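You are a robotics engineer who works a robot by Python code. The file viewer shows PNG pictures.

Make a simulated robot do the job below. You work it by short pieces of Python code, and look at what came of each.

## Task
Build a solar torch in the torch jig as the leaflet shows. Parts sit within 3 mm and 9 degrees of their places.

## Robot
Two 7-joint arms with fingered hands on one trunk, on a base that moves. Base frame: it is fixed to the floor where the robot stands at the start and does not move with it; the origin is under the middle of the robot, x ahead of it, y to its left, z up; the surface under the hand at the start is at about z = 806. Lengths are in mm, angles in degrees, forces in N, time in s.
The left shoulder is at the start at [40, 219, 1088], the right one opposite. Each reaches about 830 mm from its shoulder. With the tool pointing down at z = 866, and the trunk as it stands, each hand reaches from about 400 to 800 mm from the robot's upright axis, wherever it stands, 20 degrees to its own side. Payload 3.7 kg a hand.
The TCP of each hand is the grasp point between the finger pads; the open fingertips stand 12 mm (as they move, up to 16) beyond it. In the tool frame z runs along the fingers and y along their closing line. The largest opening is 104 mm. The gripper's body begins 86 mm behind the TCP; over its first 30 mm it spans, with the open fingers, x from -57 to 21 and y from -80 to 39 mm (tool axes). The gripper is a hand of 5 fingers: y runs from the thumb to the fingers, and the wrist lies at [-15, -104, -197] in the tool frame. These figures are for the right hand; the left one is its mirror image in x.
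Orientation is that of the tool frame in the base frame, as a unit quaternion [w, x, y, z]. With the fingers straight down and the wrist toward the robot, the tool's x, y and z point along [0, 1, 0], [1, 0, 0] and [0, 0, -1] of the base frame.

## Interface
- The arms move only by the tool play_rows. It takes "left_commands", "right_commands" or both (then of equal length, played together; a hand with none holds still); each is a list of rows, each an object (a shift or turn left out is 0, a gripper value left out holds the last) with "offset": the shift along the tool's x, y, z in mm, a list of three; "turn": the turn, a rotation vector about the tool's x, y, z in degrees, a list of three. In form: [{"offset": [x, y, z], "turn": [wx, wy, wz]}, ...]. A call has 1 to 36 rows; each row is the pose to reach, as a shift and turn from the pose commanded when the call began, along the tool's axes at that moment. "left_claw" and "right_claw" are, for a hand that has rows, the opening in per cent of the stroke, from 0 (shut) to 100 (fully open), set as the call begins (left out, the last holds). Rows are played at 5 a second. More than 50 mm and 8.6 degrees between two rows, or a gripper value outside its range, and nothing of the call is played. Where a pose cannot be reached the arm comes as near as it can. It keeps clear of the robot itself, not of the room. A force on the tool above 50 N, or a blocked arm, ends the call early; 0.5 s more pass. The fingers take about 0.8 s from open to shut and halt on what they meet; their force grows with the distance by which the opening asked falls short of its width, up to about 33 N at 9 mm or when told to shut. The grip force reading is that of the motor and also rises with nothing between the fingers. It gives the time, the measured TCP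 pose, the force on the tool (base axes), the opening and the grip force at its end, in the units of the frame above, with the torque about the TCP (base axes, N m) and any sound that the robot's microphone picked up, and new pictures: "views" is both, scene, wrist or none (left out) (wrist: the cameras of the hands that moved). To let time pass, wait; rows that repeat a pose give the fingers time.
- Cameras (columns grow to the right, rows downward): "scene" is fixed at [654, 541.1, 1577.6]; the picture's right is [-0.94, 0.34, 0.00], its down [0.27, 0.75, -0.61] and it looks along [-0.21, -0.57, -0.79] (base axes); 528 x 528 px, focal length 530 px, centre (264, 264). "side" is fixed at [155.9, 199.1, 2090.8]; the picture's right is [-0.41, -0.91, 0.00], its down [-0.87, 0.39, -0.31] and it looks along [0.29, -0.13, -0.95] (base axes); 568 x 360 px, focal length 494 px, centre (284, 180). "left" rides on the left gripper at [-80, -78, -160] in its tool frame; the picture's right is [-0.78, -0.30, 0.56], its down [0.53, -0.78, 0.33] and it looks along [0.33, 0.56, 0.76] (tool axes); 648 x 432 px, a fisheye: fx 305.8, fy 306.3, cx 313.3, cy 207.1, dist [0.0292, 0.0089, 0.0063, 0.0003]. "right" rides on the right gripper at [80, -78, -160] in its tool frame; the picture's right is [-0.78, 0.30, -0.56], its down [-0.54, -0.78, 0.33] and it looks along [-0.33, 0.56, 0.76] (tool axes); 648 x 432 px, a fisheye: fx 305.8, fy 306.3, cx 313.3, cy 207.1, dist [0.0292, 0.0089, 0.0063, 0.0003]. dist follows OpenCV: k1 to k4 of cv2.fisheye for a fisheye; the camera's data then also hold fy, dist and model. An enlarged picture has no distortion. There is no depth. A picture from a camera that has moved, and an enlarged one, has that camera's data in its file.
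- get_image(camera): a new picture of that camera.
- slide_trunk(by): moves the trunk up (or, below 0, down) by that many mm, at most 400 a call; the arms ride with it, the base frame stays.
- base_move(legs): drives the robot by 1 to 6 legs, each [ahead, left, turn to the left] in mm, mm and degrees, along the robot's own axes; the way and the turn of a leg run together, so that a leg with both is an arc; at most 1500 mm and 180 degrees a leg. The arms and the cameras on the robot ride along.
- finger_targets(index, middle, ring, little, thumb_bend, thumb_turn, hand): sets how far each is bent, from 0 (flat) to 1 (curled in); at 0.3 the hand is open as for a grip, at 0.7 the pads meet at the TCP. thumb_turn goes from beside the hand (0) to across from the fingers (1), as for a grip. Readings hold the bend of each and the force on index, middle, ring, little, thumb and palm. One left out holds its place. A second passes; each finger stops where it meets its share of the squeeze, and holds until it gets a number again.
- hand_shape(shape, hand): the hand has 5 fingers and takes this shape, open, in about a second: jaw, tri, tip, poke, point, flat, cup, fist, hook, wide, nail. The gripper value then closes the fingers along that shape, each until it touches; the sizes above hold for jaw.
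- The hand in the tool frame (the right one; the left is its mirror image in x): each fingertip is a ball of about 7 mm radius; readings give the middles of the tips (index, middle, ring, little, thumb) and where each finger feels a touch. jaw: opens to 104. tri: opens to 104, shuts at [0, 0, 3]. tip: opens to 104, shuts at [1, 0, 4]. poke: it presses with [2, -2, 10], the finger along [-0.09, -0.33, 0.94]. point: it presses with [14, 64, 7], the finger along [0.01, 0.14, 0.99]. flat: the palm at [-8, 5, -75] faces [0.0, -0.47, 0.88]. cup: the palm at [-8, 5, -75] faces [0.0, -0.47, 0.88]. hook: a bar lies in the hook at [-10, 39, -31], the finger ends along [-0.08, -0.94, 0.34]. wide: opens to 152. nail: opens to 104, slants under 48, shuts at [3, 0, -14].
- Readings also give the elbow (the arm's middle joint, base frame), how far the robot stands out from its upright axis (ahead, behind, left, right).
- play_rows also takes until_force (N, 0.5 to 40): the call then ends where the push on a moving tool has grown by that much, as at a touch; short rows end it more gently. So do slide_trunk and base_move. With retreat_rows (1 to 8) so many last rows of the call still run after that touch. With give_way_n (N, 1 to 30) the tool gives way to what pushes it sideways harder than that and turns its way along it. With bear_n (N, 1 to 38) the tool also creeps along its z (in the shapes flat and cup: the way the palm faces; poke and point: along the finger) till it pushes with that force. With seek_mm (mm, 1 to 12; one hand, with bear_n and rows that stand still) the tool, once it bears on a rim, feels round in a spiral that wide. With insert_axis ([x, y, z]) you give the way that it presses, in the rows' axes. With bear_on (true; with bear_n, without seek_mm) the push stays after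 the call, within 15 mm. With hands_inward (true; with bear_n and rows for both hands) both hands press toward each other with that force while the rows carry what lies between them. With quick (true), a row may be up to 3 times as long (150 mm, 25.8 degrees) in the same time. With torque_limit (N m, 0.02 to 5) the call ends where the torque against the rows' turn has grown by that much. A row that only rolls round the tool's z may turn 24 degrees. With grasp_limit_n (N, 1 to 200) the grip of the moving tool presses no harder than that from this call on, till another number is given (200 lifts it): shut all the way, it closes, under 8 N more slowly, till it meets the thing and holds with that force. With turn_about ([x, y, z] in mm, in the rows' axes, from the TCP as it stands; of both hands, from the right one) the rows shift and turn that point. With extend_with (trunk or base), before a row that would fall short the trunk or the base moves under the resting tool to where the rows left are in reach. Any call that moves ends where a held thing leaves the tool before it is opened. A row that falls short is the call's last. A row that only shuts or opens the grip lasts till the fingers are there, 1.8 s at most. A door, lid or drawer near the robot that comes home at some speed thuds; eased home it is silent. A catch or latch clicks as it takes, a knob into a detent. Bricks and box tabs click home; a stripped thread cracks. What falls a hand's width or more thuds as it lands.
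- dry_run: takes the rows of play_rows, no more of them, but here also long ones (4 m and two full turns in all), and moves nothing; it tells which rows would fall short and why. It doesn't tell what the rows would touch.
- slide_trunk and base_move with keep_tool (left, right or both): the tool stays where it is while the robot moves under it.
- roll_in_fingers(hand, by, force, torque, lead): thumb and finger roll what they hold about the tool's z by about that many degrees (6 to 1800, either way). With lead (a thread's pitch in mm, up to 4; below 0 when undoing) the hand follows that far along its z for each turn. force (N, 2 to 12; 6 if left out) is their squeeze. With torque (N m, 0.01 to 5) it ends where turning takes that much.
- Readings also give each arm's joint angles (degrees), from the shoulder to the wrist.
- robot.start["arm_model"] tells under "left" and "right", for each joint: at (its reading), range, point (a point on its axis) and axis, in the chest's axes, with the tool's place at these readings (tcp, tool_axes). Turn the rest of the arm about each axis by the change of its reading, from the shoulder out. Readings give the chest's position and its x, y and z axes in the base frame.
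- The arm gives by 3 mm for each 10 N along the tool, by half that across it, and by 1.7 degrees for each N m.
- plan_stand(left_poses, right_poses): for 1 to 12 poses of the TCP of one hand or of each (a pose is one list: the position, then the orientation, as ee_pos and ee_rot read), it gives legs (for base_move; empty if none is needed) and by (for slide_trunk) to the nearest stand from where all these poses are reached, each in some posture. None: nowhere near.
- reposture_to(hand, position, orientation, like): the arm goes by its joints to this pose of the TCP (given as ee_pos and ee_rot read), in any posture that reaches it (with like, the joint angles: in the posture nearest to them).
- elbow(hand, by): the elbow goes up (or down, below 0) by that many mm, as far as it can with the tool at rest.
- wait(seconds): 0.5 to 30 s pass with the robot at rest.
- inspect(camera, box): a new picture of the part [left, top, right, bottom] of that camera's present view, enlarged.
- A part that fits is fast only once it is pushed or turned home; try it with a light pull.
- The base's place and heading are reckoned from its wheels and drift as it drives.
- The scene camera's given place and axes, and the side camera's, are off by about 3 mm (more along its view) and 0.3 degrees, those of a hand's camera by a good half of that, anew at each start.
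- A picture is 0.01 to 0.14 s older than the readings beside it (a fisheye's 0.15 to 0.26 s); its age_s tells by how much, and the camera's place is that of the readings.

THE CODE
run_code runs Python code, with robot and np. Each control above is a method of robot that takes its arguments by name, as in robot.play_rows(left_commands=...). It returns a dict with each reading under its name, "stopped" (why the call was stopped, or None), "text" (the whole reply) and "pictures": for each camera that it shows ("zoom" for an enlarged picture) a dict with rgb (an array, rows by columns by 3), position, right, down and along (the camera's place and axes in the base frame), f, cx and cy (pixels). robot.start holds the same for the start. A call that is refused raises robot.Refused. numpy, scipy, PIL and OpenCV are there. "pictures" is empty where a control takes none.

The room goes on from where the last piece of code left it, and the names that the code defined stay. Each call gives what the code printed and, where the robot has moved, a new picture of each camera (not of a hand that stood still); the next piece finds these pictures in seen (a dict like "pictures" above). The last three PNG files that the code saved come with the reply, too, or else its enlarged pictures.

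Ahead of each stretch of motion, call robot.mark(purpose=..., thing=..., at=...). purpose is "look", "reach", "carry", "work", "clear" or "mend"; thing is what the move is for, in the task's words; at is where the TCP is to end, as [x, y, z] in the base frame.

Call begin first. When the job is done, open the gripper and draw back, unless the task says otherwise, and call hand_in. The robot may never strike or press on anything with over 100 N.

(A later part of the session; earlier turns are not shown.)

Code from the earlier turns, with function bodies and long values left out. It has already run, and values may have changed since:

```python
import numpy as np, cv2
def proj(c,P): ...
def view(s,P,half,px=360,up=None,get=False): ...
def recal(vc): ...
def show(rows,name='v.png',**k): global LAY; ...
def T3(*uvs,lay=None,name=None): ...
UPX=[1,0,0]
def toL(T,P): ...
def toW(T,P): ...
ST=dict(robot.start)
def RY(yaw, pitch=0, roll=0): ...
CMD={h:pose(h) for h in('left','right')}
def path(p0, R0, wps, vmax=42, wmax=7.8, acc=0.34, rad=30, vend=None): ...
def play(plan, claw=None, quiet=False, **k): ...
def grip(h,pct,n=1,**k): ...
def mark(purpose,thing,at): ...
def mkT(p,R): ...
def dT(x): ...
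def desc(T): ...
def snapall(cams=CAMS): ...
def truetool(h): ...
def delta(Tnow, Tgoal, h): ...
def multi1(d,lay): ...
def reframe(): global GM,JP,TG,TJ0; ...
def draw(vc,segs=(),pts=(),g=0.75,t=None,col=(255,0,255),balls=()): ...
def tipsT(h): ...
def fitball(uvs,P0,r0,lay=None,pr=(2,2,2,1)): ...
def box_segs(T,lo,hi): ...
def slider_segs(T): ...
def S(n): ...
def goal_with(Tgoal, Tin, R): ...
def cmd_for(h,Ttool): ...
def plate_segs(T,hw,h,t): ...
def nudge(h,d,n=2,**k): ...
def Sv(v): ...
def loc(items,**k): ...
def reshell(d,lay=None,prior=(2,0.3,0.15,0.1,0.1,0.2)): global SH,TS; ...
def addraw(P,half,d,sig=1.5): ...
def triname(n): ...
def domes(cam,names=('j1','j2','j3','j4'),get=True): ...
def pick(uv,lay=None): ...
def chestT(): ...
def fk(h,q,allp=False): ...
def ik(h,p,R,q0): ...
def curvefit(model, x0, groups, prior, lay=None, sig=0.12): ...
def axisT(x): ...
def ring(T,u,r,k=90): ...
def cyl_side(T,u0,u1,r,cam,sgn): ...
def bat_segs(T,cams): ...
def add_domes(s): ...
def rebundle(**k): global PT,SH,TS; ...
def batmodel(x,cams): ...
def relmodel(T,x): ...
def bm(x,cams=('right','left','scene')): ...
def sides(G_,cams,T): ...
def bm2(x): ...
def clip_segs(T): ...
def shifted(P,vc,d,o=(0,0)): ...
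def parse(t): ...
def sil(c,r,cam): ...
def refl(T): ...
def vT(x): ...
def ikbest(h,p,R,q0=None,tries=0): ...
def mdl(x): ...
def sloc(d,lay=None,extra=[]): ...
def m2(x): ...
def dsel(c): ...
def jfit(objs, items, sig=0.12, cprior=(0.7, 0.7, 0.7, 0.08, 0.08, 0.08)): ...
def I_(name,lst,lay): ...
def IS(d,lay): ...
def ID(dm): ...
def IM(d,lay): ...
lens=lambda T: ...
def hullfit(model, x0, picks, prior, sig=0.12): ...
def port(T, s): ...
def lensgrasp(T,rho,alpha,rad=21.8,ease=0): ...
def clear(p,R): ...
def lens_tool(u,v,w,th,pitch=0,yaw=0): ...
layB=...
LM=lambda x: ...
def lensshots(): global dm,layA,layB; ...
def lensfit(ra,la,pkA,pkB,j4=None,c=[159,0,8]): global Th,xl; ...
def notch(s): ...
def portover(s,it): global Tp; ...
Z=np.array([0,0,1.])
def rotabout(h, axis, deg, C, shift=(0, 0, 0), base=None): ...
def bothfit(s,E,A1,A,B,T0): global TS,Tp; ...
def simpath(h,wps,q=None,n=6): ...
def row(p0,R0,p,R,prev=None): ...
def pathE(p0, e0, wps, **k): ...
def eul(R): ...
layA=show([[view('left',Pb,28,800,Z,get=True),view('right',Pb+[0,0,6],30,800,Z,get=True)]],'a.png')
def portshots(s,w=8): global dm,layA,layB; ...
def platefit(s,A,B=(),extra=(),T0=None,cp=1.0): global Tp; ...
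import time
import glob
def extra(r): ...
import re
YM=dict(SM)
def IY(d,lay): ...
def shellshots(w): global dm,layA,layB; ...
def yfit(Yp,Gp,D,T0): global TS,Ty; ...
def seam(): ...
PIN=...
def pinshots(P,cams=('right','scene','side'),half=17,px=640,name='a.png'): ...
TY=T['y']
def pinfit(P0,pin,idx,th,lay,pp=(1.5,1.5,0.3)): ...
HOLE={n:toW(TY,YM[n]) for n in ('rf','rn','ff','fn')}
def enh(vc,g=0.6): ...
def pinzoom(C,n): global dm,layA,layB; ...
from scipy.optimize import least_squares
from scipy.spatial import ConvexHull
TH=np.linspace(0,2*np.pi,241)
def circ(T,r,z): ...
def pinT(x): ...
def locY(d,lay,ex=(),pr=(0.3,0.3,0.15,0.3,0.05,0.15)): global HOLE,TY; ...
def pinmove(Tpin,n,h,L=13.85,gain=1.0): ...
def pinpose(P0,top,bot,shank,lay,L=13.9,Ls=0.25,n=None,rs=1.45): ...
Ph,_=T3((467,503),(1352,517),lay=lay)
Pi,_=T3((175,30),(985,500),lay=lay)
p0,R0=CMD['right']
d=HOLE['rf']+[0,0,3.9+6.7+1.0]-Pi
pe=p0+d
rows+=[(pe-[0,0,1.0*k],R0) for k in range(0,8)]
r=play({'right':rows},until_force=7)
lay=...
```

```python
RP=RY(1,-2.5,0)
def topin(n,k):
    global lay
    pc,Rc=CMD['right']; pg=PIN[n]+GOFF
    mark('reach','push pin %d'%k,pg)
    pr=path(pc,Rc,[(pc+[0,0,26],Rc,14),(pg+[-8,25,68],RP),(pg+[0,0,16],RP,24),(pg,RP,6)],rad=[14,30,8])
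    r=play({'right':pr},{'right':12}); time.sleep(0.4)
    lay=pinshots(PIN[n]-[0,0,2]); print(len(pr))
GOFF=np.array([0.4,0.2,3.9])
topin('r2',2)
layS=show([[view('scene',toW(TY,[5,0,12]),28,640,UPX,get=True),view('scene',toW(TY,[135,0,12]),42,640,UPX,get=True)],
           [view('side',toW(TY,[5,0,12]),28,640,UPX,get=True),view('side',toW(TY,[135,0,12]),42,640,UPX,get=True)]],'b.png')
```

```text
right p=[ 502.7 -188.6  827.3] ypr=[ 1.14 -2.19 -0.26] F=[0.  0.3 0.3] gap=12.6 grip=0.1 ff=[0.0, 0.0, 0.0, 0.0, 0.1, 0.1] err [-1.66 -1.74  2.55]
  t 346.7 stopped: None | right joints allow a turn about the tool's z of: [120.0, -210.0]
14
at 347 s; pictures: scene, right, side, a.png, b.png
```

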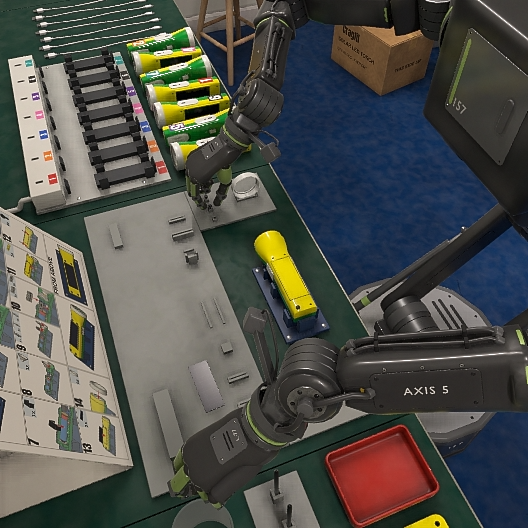

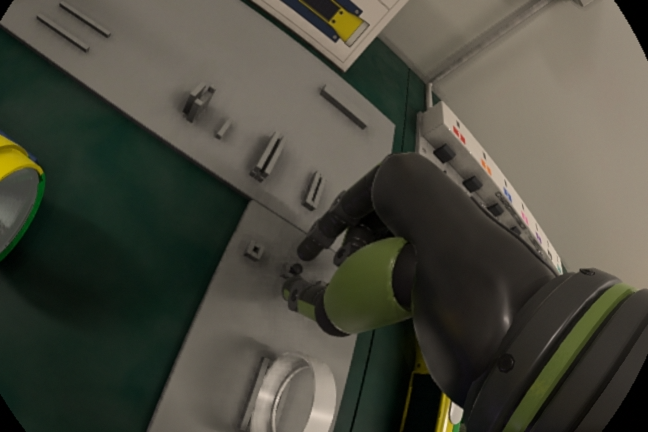

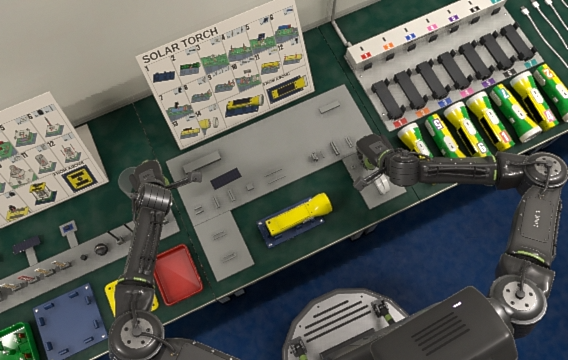

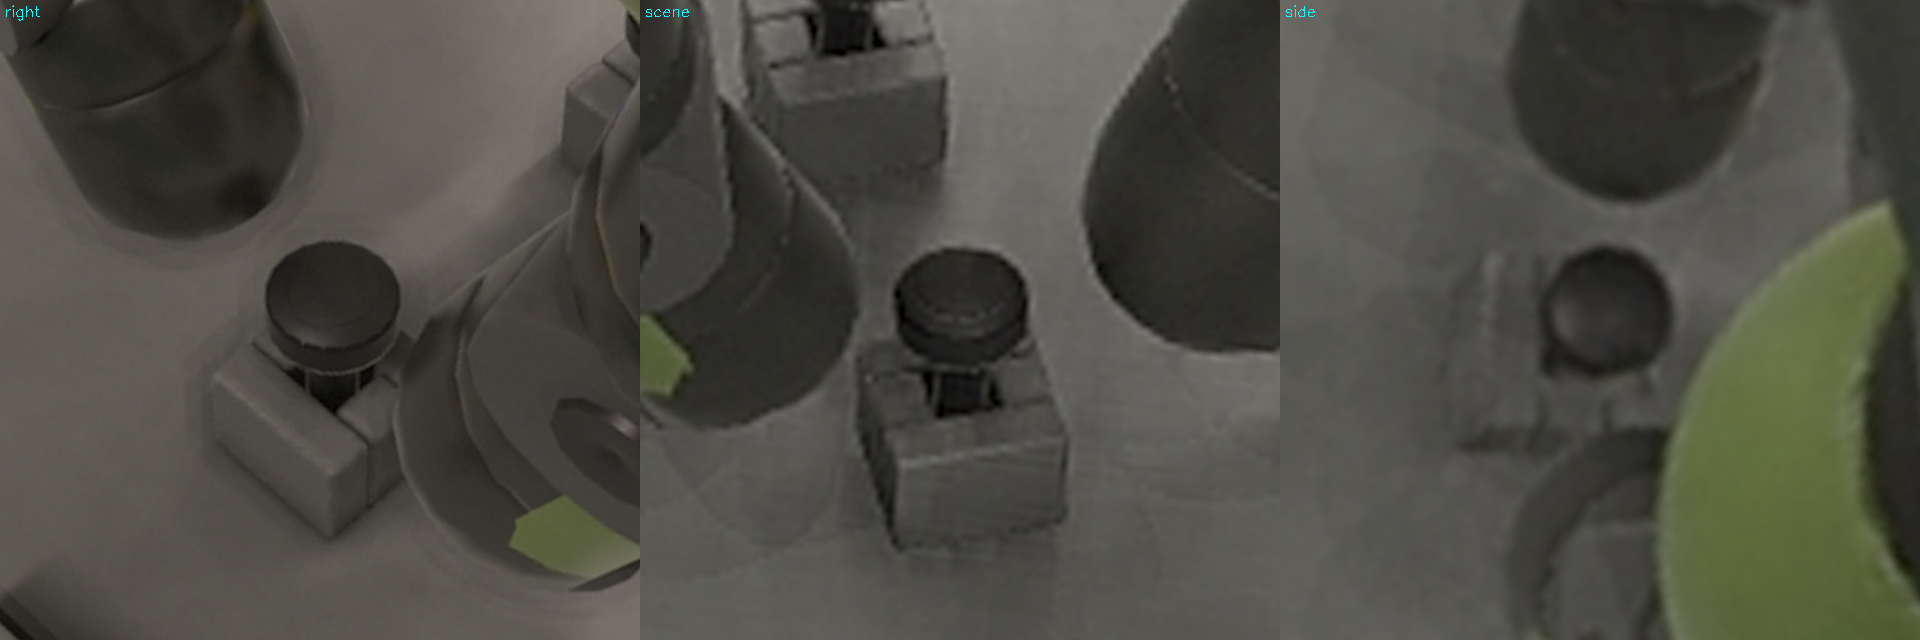

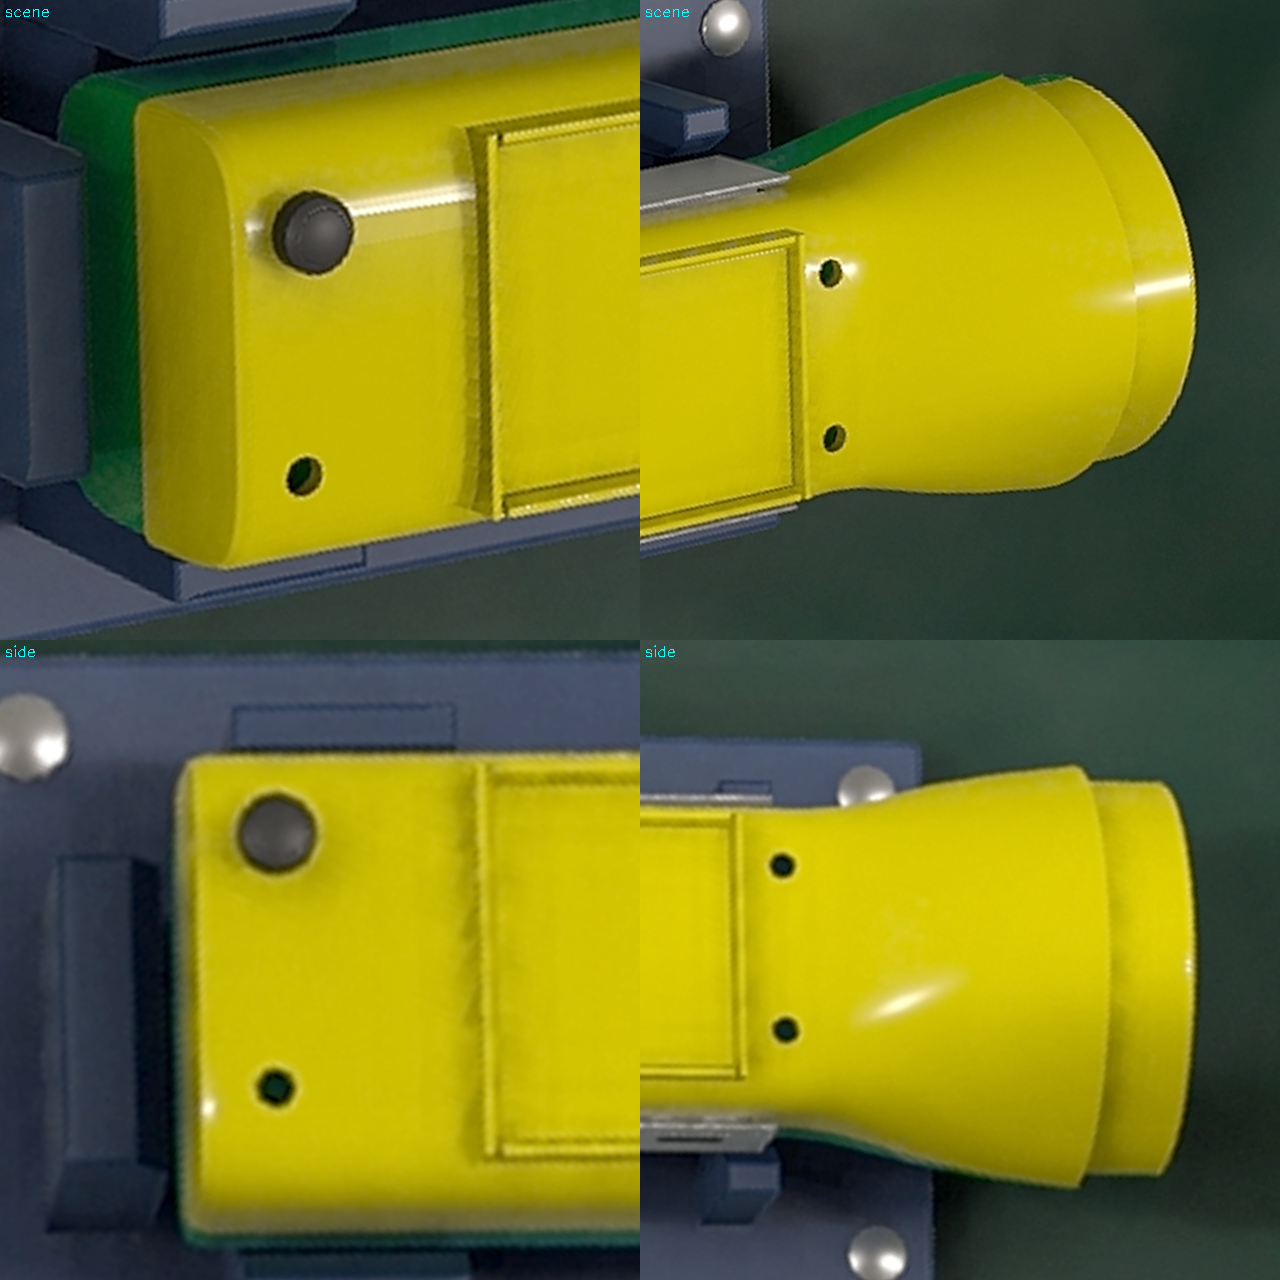

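```python
T=jfit({'y':(TY,(2,2,0.3,0.6,0.2,1))},IY({'rn':[(304,476),(276,1088)],'ff':[(830,273),(782,865)],'fn':[(834,438),(785,1029)]},layS)); TY=T['y']; print(desc(TY)); HOLE={n:toW(TY,YM[n]) for n in ('rf','rn','ff','fn')}
print('pin 1 rim',toL(TY,T3((320,234),(278,831),lay=layS)[0]))
Pp=pinfit(PIN['r2'],[(333,296),(961,297),(1608,311)],[(183,115),(733,303),(1634,77)],[(538,440),(1224,213)],lay)
```

```text
y d [ 0.51 -1.46  0.   -0.19 -0.    0.75] sd [0.07 0.15 0.17 0.44 0.1  0.06]
 res [0.03 0.07 0.12 0.05 0.07 0.14]
p=[431.18 117.25 842.74] rot=[  0.19  -0.12 -88.67]
pin 1 rim [ 0.56 11.35 19.06]
 shot right [-0.57 -0.06  2.54  0.   -0.05 -0.04]
  pin d [-0.03  0.15 -0.11  0.   -0.   -0.  ] sd [0.09 0.13 0.18 1.   1.   1.  ]
  i d [-0.27 -0.42 -0.16 -0.    0.   -0.  ] sd [0.1  0.15 0.35 1.   1.   1.  ]
  t d [0.21 1.59 0.38 0.   0.   0.  ] sd [0.12 0.31 0.4  1.   1.   1.  ]
 res [0.06 0.01 0.04 0.36 0.68 0.05 0.25 0.26]
pin [ 503.93 -186.91  820.74] index-pin [12.4  -0.72  2.31] thumb-pin [-14.5   -0.54   2.51] [ 0.05 -2.34  0.19]
pin in tool [ 2.31 -0.59  4.17] tips in tool [[  1.33  11.86   2.33]
 [  2.06 -15.     1.12]]
Traceback (most recent call last):
  File "code317", line 3, in <module>
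    Pp=pinfit(PIN['r2'],[(333,296),(961,297),(1608,311)],[(183,115),(733,303),(1634,77)],[(538,440),(1224,213)],lay)
  File "code302", line 5, in pinfit
    show([[recal(l[2]) for l in lay]],'a.png',balls=[(T['i'][:3,3],6.7),(T['t'][:3,3],7.4)],segs=[(P,P-[0,0,14])]); return P
    ~~~~^^^^^^^^^^^^^^^^^^^^^^^^^^^^^^^^^^^^^^^^^^^^^^^^^^^^^^^^^^^^^^^^^^^^^^^^^^^^^^^^^^^^^^^^^^^^^^^^^^^^^^^^^^
  File "code29", line 7, in draw
    for sg in list(segs)+[circ(P,np.asarray(P)-vc['position'],r) for P,r in balls]:
                          ~~~~^^^^^^^^^^^^^^^^^^^^^^^^^^^^^^^^^^
  File "code307", line 4, in circ
    def circ(T,r,z): return toW(T,np.c_[r*np.cos(TH),r*np.sin(TH),np.full_like(TH,z)])
                                        ~^~~~~~~~~~~
ValueError: operands could not be broadcast together with shapes (3,) (241,)
at 347 s; pictures: none, as the robot has not moved
```

```python
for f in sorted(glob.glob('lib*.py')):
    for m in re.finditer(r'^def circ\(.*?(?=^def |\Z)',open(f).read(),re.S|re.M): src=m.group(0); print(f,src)
def pcirc(T,r,z): return toW(T,np.c_[r*np.cos(TH),r*np.sin(TH),np.full_like(TH,z)])
g=dict(globals()); g['circ']=pcirc
try: exec(src)
except NameError:
    def circ(P,n,r,k=40):
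        n=np.asarray(n,float)/np.linalg.norm(n); a=np.cross(n,[0.3,0.5,0.81]); a/=np.linalg.norm(a); b=np.cross(n,a); t=np.linspace(0,2*np.pi,k+1)[:,None]
        return np.asarray(P)+r*(np.cos(t)*a+np.sin(t)*b)
def pinpose(P0,top,bot,shank,lay,L=13.9,Ls=0.25,n=None,rs=1.45):
    K=[(k,recal(pick(u,lay)[0]),pick(u,lay)[1]) for k,us in (('t',top),('b',bot),('s',shank)) for u in us]
    P0=np.array(P0,float); mk=lambda x:pinT(np.r_[P0+x[:3],x[3:5]])
    def e(x):
        out=[]; H={}
        for k,vc,u in K:
            sc=np.linalg.norm(P0-vc['position'])/vc['f']; key=(k,id(vc)); T=mk(x)
            if vc['shot']['cam']!='scene': T[:3,3]+=x[8:11]
            if key not in H: H[key]=ConvexHull(proj(vc,np.r_[pcirc(T,rs,-2.3),pcirc(T,rs,-x[5])] if k=='s' else pcirc(T,x[6] if vc['shot']['cam']!='scene' else x[7],0 if k=='t' else -2.3)[:-1])).equations
            E=H[key]; out.append((E[:,:2]@u+E[:,2]).max()*sc)
        return np.array(out)
    x0=np.r_[0,0,0,0,0,L,3.6,3.5,0,0,0]; pr=np.array([5,5,5,15,15,Ls,0.06,0.1,0.3,0.3,0.3])
    s=least_squares(lambda x:np.r_[e(x)/0.08,(x-x0)/pr],x0+1e-3,loss='soft_l1',f_scale=2); x=s.x; T=mk(x)
    print('pin',T[:3,3],x[3:],'sd',np.sqrt(np.diag(np.linalg.pinv(s.jac.T@s.jac))),'\n res',e(x))
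    if n: print('head-hole',T[:3,3]-HOLE[n],'tip-hole',toW(T,[0,0,-x[5]])-HOLE[n])
    sg=[]
    for r_,z_ in ((3.6,0),(3.6,-2.3),(rs,-x[5])):
        c=pcirc(T,r_,z_)[::10]; sg+=list(zip(c[:-1],c[1:]))
    if n: c=pcirc(mkT(HOLE[n],np.eye(3)),1.85,0)[::10]; sg+=list(zip(c[:-1],c[1:]))
    sg.append((T[:3,3],toW(T,[0,0,-x[5]])))
    show([[recal(l[2]) for l in lay]],'a.png',segs=sg); return T
r=nudge('right',[0.5,0.4,-3.6],2)
r=grip('right',0,n=1,grasp_limit_n=2)
time.sleep(0.4)
lay=pinshots(PIN['r2']-[0,0,2]); print(ST['right_fingertips'])
```

```text
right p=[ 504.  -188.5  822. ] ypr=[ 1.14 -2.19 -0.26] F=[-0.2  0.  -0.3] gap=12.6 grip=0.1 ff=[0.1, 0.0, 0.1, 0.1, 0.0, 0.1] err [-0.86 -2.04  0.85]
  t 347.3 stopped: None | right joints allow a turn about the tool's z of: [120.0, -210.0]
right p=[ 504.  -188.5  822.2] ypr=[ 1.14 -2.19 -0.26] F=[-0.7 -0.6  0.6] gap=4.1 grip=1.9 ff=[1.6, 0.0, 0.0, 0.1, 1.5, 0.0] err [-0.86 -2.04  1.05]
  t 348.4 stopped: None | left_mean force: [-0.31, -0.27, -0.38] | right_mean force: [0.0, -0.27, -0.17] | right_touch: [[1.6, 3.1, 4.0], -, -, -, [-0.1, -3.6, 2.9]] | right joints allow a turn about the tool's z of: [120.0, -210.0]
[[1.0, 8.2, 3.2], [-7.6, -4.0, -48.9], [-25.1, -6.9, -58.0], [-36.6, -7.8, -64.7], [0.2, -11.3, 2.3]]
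at 348 s; pictures: scene, right, side, a.png
```

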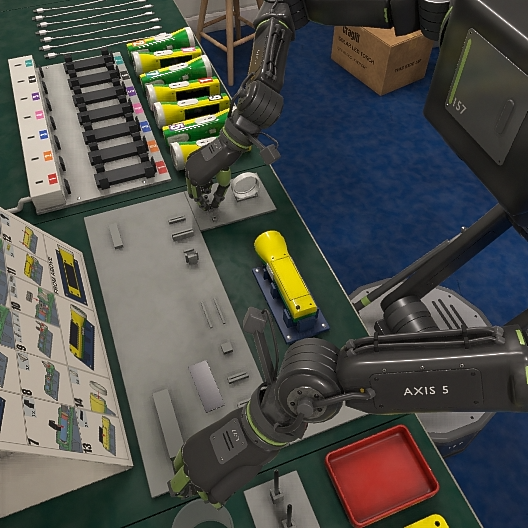

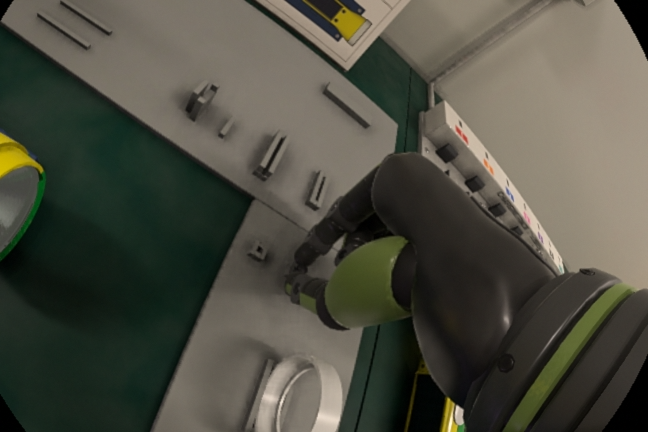

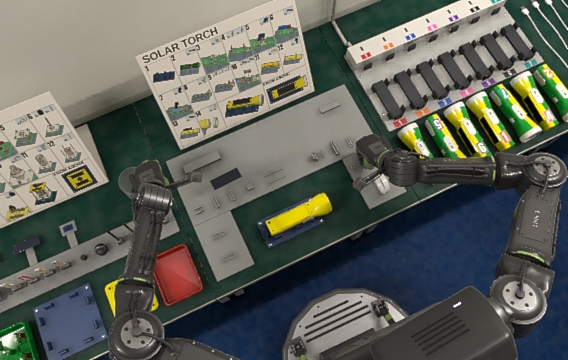

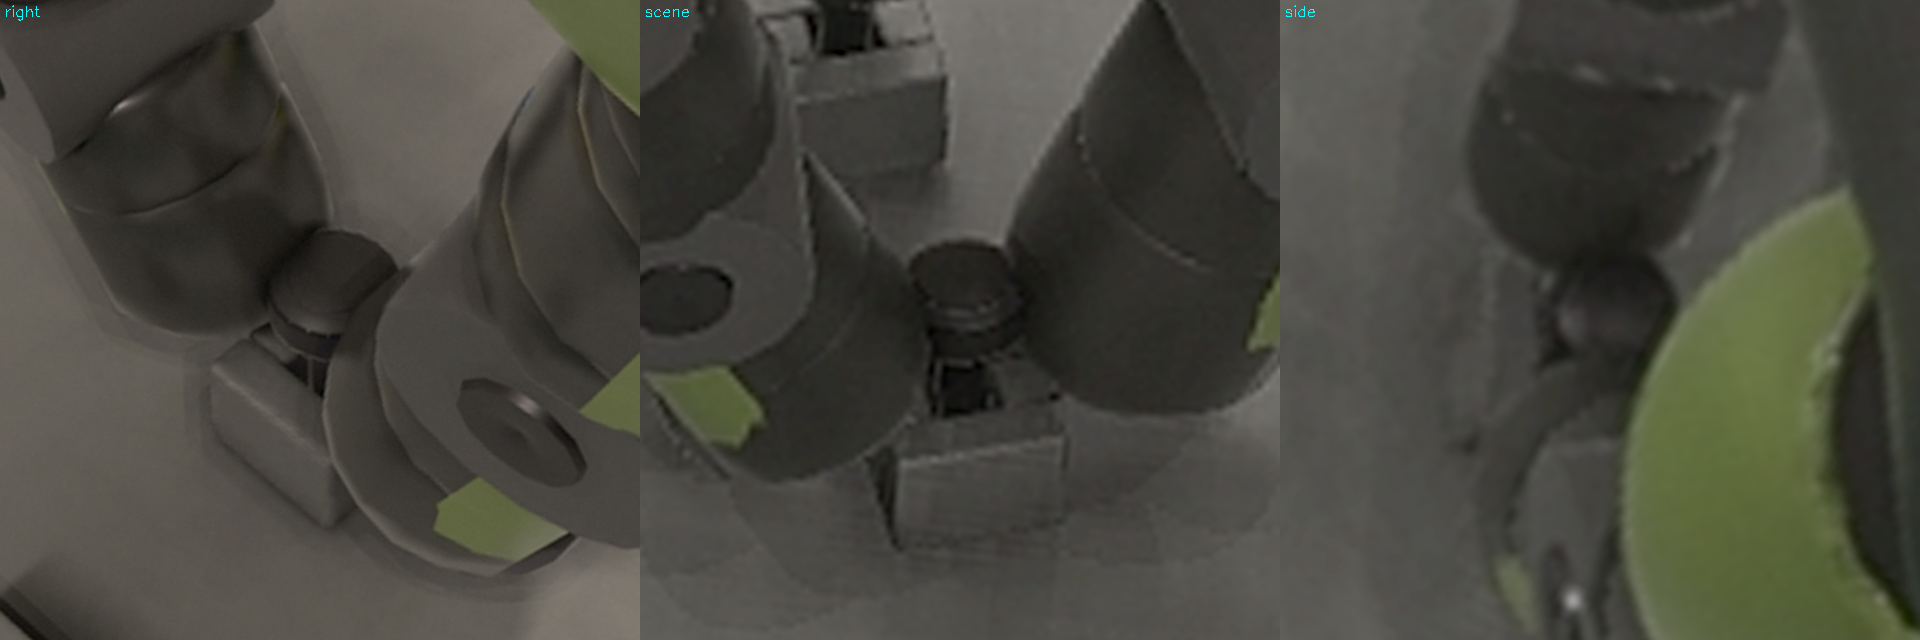

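```python
def carrypin(head,n,k,h=2.5,adj=(0.5,0,0.9)):
    pc,Rc=CMD['right']; pg=HOLE[n]+[0,0,h+13.85]+(pc-head)+adj
    pr=path(pc,Rc,[(pc+[0,0,30],Rc,8),(pc+[-10,35,78],Rc),(pg+[0,-8,24],Rc),(pg,Rc,7)],rad=[15,35,14])
    mark('carry','push pin %d'%k,pg-[0,0,h+3.5])
    r=play({'right':pr}); time.sleep(0.5); snapall(); pinzoom(HOLE[n]+[0,0,h+13.85],n); return r
r=carrypin(np.array([503.8,-187.2,820.85]),'ff',2)
```

```text
right p=[444.7   5.8 876.7] ypr=[ 1.3  -2.18 -0.43] F=[-0.1  0.6  1.1] gap=4.0 grip=1.8 ff=[1.5, 0.1, 0.0, 0.0, 1.5, 0.0] err [-1.54 -2.16 -0.05]
  t 351.4 stopped: None | right_touch: [[1.3, 2.9, 4.5], -, -, -, [0.4, -3.5, 3.0]] | right joints allow a turn about the tool's z of: [90.0, -240.0]
right domes [('j3', [1.66, 1.15]), ('j4', [0.72, 1.31])]
at 351 s; pictures: scene, right, side, a.png, b.png
```

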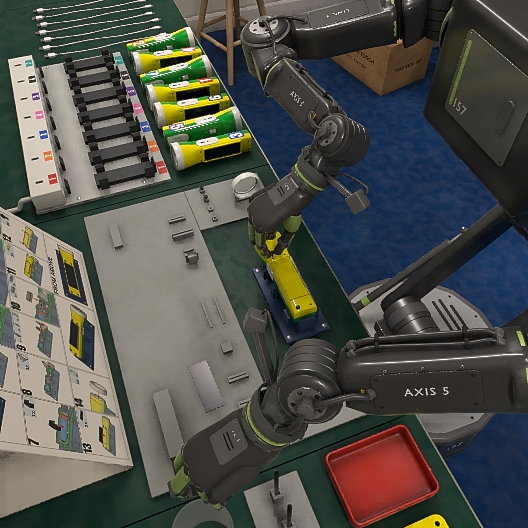

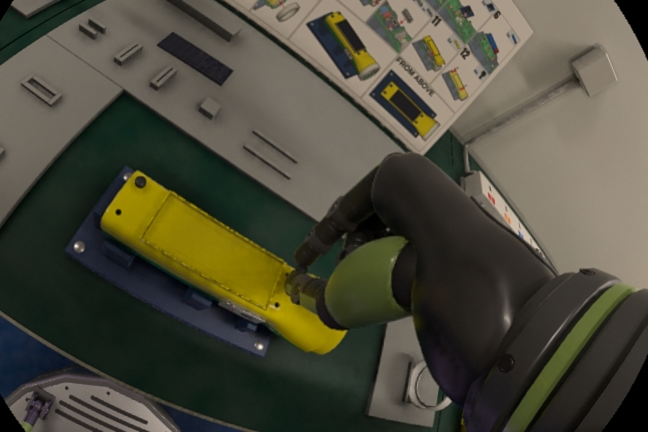

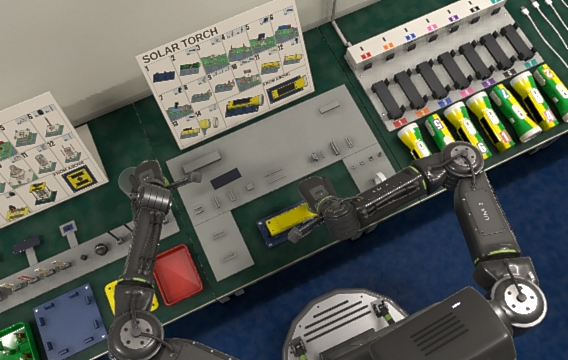

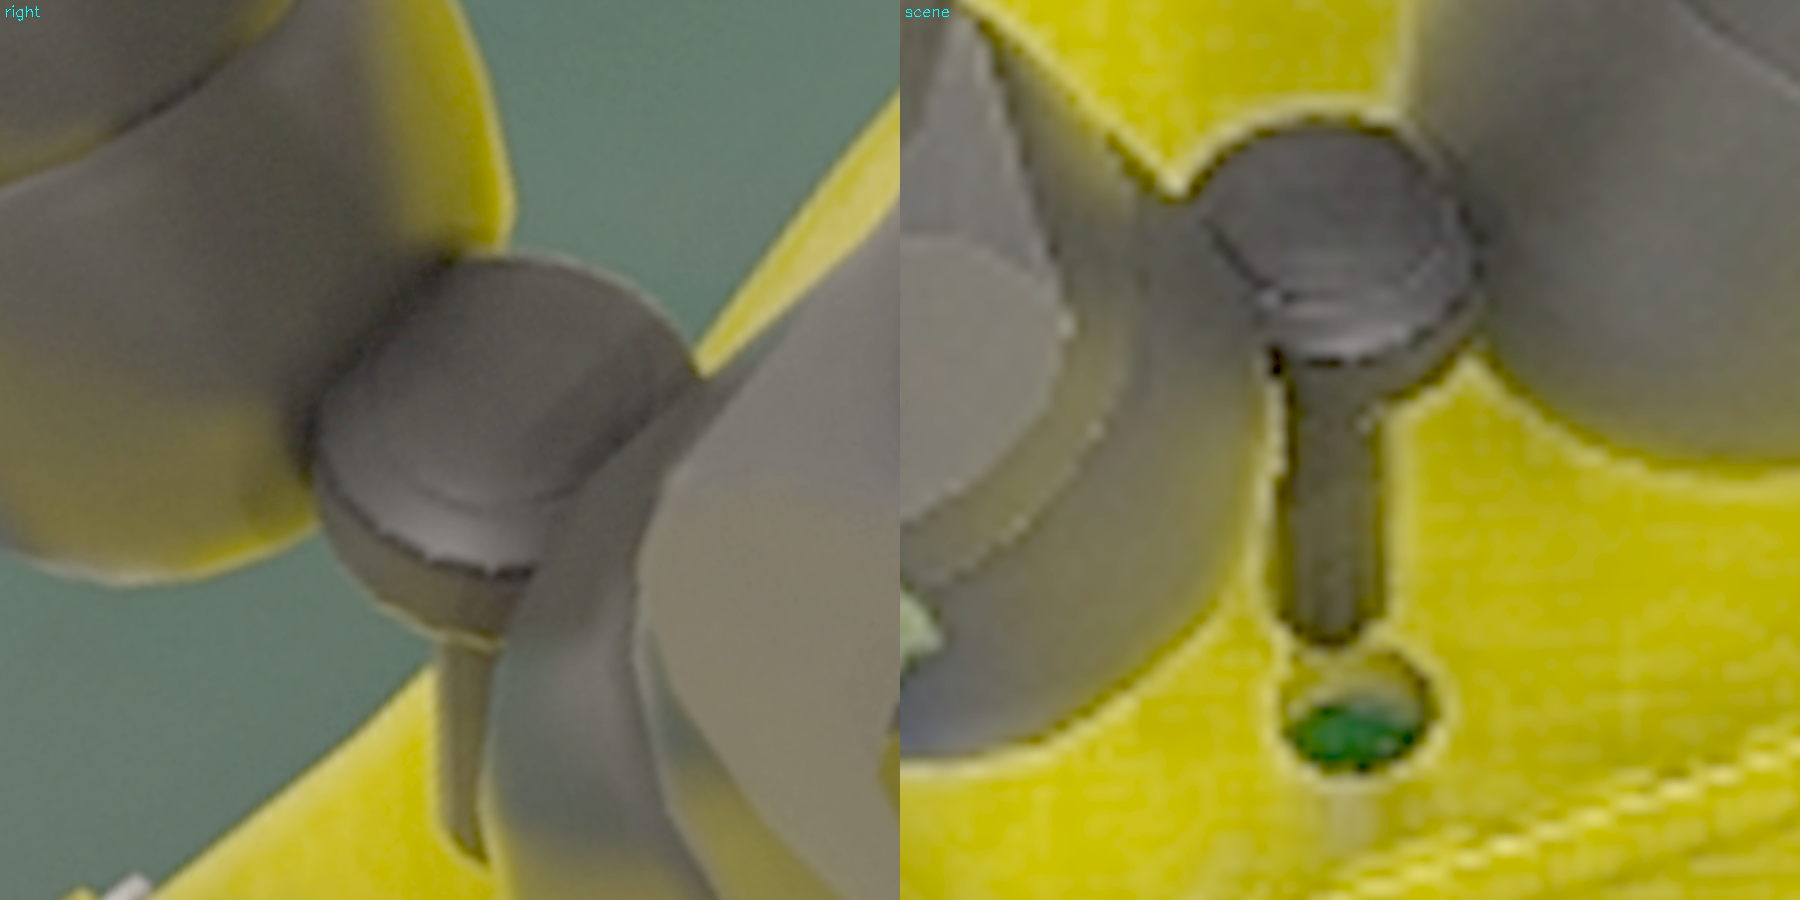

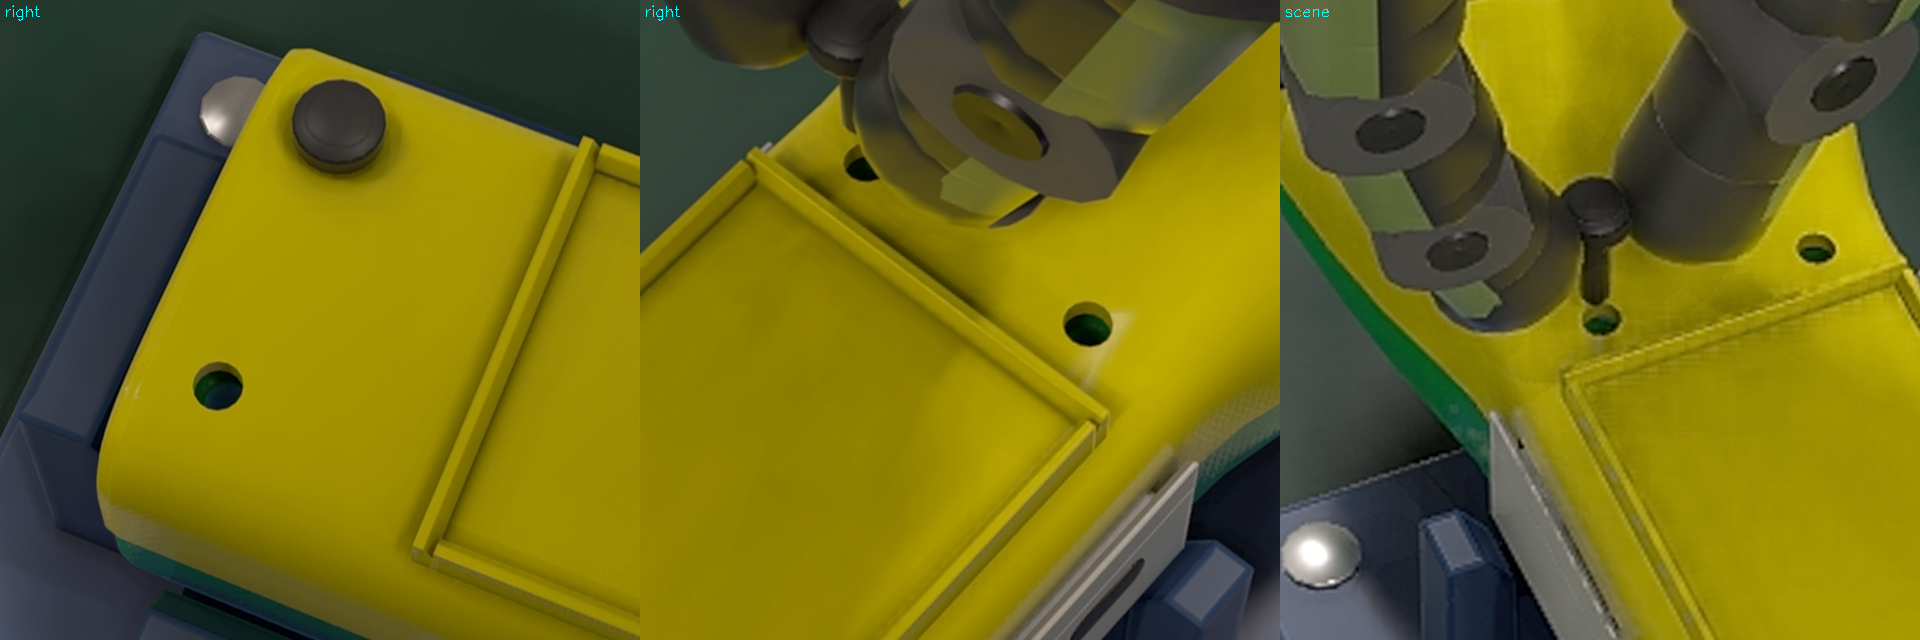

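```python
locY({'rn':[(218,385)],'fn':[(1088,323),(1816,247)],'ff':[(1602,320),(867,160)]},layB)
Tpin=pinpose(HOLE['ff']+[0,0,16.5],[(500,256),(570,262),(640,298),(690,355),(315,430),(345,505),(420,557),(490,575),(1195,190),(1260,128),(1340,115),(1400,128),(1475,255),(1440,325),(1370,360),(1310,358)],
  [(320,520),(375,600),(450,637),(1390,402),(1450,368)],[(440,660),(438,740),(440,810),(470,858),(1385,440),(1388,520),(1385,600),(1270,560),(1275,610),(1325,648)],layA,n='ff',rs=1.35)
```

```text
shot right [ 0.11 -1.24 -1.03  0.15  0.02  0.13]
  y d [-0.04 -0.17  0.1  -0.06 -0.03  0.04] sd [0.12 0.16 0.13 0.26 0.05 0.08]
 res [0.03 0.12 0.04 0.06 0.15 0.12 0.08]
p=[431.01 117.29 842.84] rot=[  0.12  -0.09 -88.62]
pin [445.24   7.38 876.53] [-1.07  0.17 13.19  3.49  3.37  0.22 -0.35  0.21] sd [0.13 0.32 0.42 0.48 0.35 0.18 0.03 0.04 0.32 0.21 0.29] 
 res [-0.03  0.   -0.03  0.02 -0.05  0.   -0.01  0.04 -0.14  0.01  0.02  0.03 -0.11  0.11  0.18  0.07 -0.02 -0.05 -0.04 -0.17 -0.08 -0.01  0.08  0.09 -0.05 -0.09
 -0.01 -0.06 -0.07 -0.15 -0.01]
head-hole [ 0.62  0.1  17.18] tip-hole [ 0.58 -0.14  4.  ]
at 351 s; pictures: a.png
```

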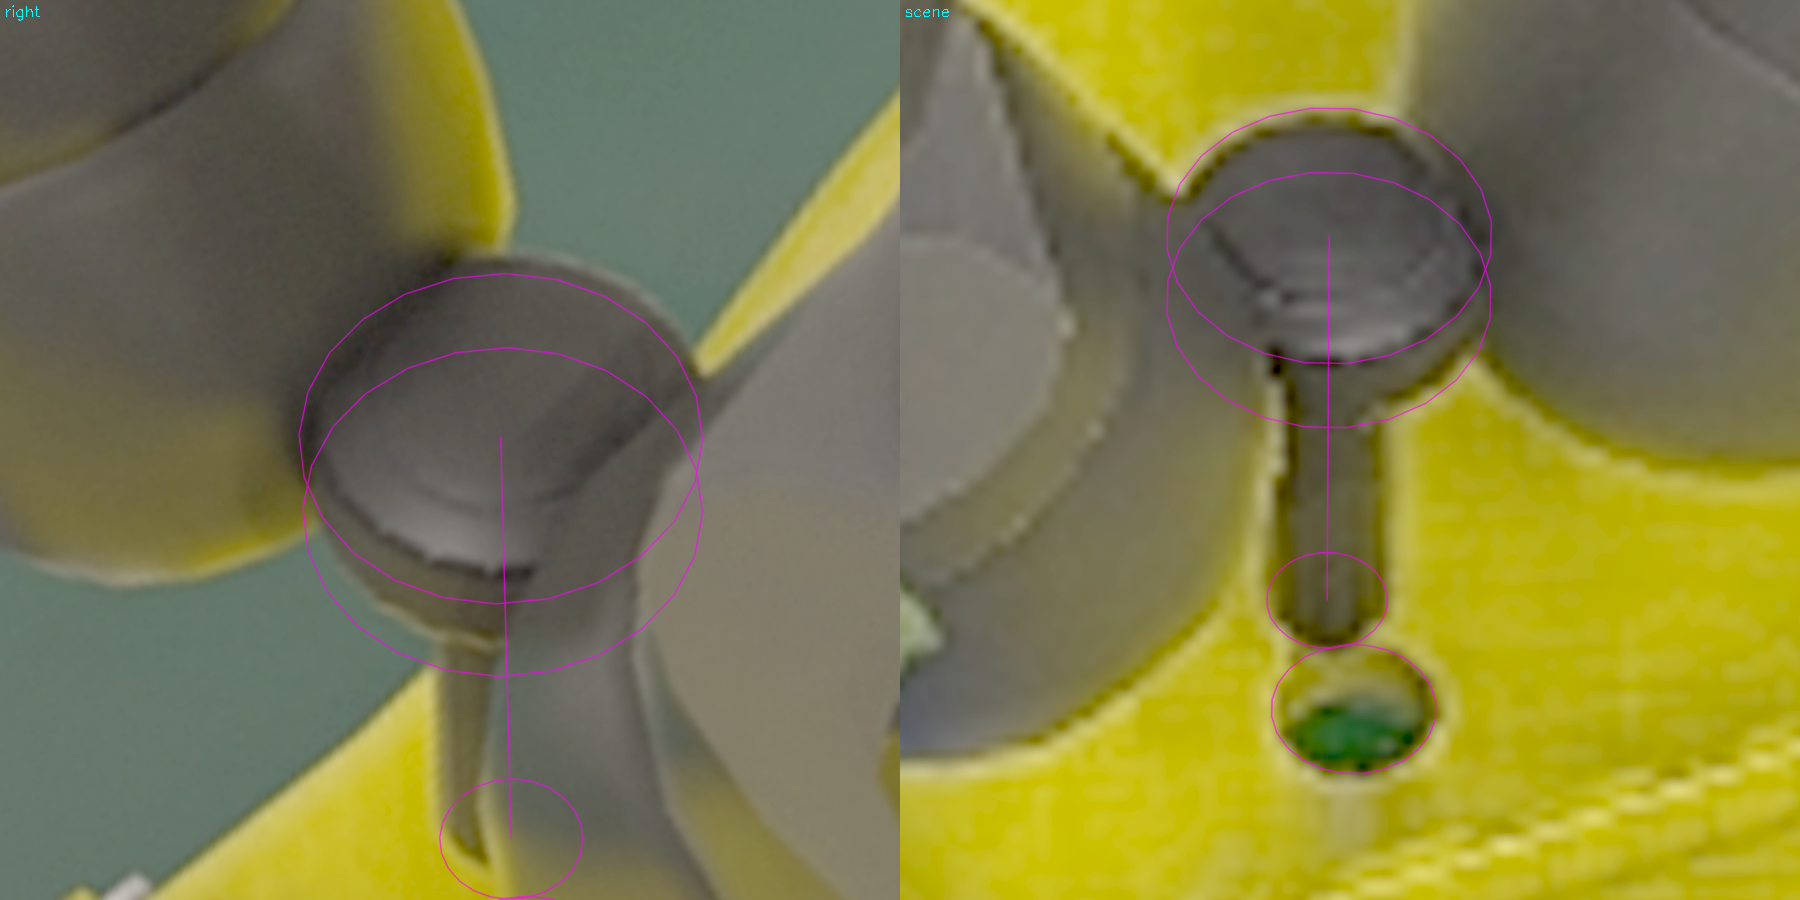

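```python
def enter(n,d,k):
    p0,R0=CMD['right']; d=np.array(d,float); mark('work','push pin %d'%k,p0+d-[0,0,3])
    N=max(3,int(np.ceil(-d[2]/1.2)))
    r=play({'right':[(p0+d*[1,1,(i+1)/N],R0) for i in range(N)]},until_force=1.8)
    time.sleep(0.4); snapall()
    return show([[enh(view('right',HOLE[n]+[0,0,7],11,900,Z,get=True)),enh(view('scene',HOLE[n]+[0,0,7],11,900,Z,get=True))]],'a.png')
lay=enter('ff',[-0.7,0.05,-4.8],2)
```

```text
right p=[443.8   6.5 872.6] ypr=[ 1.22 -2.27 -0.35] F=[0.4 0.  0. ] gap=4.0 grip=1.7 ff=[1.7, 0.1, 0.0, 0.0, 1.5, 0.0] err [-1.74 -1.51  0.65]
  t 352.5 stopped: None | right_touch: [[1.8, 2.2, 4.3], -, -, -, [0.5, -3.5, 2.7]] | right joints allow a turn about the tool's z of: [90.0, -240.0]
at 353 s; pictures: scene, right, side, a.png
```

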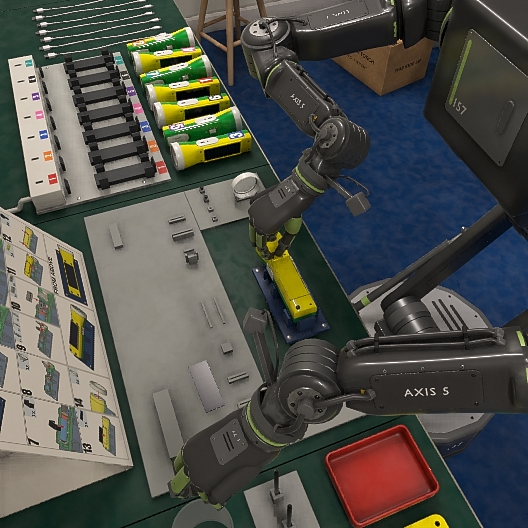

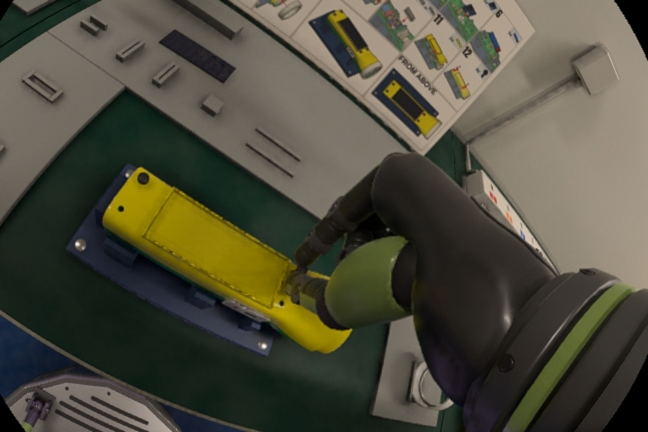

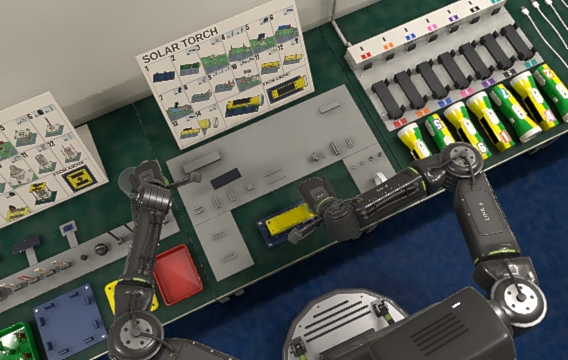

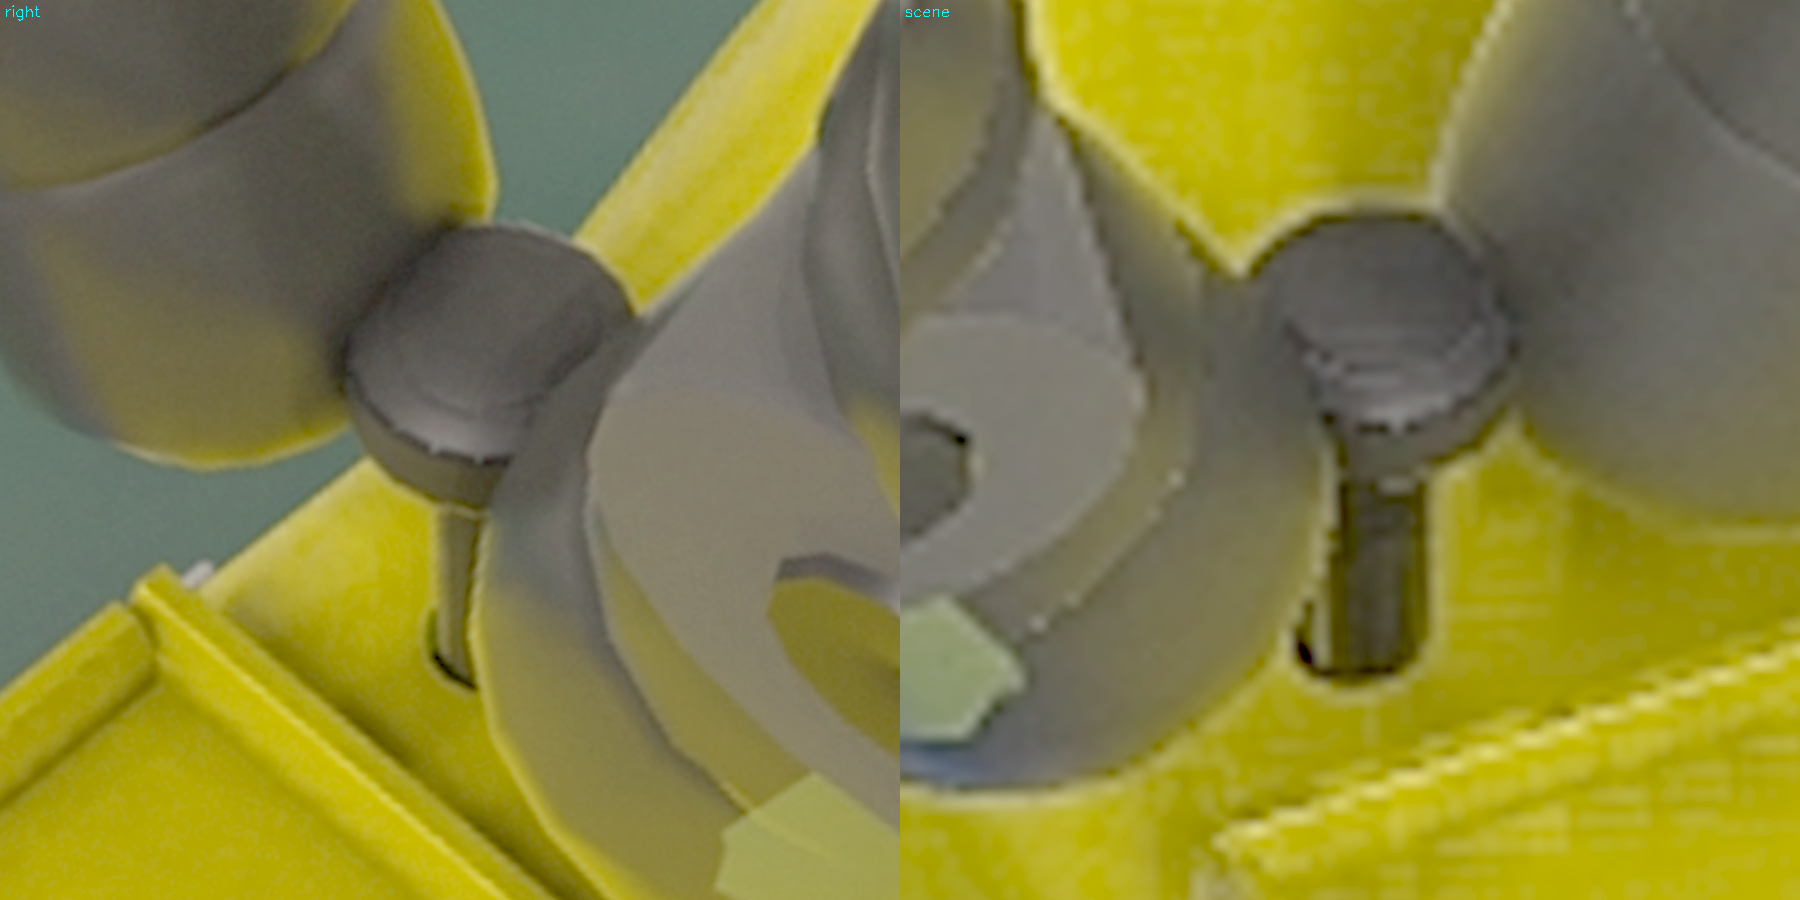

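```python
def dropin(n,d,k):
    r=nudge('right',d,3,until_force=1.8)
    p0,R0=CMD['right']; mark('clear','push pin %d'%k,p0+[0,0,6])
    r=play({'right':[(p0+[0,0,0.4],R0),(p0+[0,0,1],R0),(p0+[0,0,3],R0),(p0+[0,0,5.5],R0)]},{'right':12})
    time.sleep(0.4); snapall()
    return show([[enh(view('right',HOLE[n]+[0,0,7],18,900,Z,get=True)),enh(view('scene',HOLE[n]+[0,0,7],18,900,Z,get=True))]],'a.png')
lay=dropin('ff',[0.3,0,-2.0],2)
```

```text
right p=[445.4   8.6 871.4] ypr=[ 1.31 -2.1  -0.51] F=[0.1 0.7 0. ] gap=5.3 grip=2.0 ff=[0.5, 0.0, 0.0, 0.1, 0.5, 0.0] err [-0.44  0.59  1.45]
  t 353.8 stopped: None | right_touch: [[1.0, 3.7, 2.6], -, -, -, [0.8, -3.2, 2.4]] | right joints allow a turn about the tool's z of: [90.0, -240.0]
right p=[445.9   8.4 876.2] ypr=[ 1.31 -2.1  -0.51] F=[0.  0.2 0.1] gap=13.3 grip=0.0 ff=[0.1, 0.0, 0.0, 0.1, 0.1, 0.0] err [0.06 0.39 0.75]
  t 355.8 stopped: None | right joints allow a turn about the tool's z of: [90.0, -240.0]
at 356 s; pictures: scene, right, side, a.png
```

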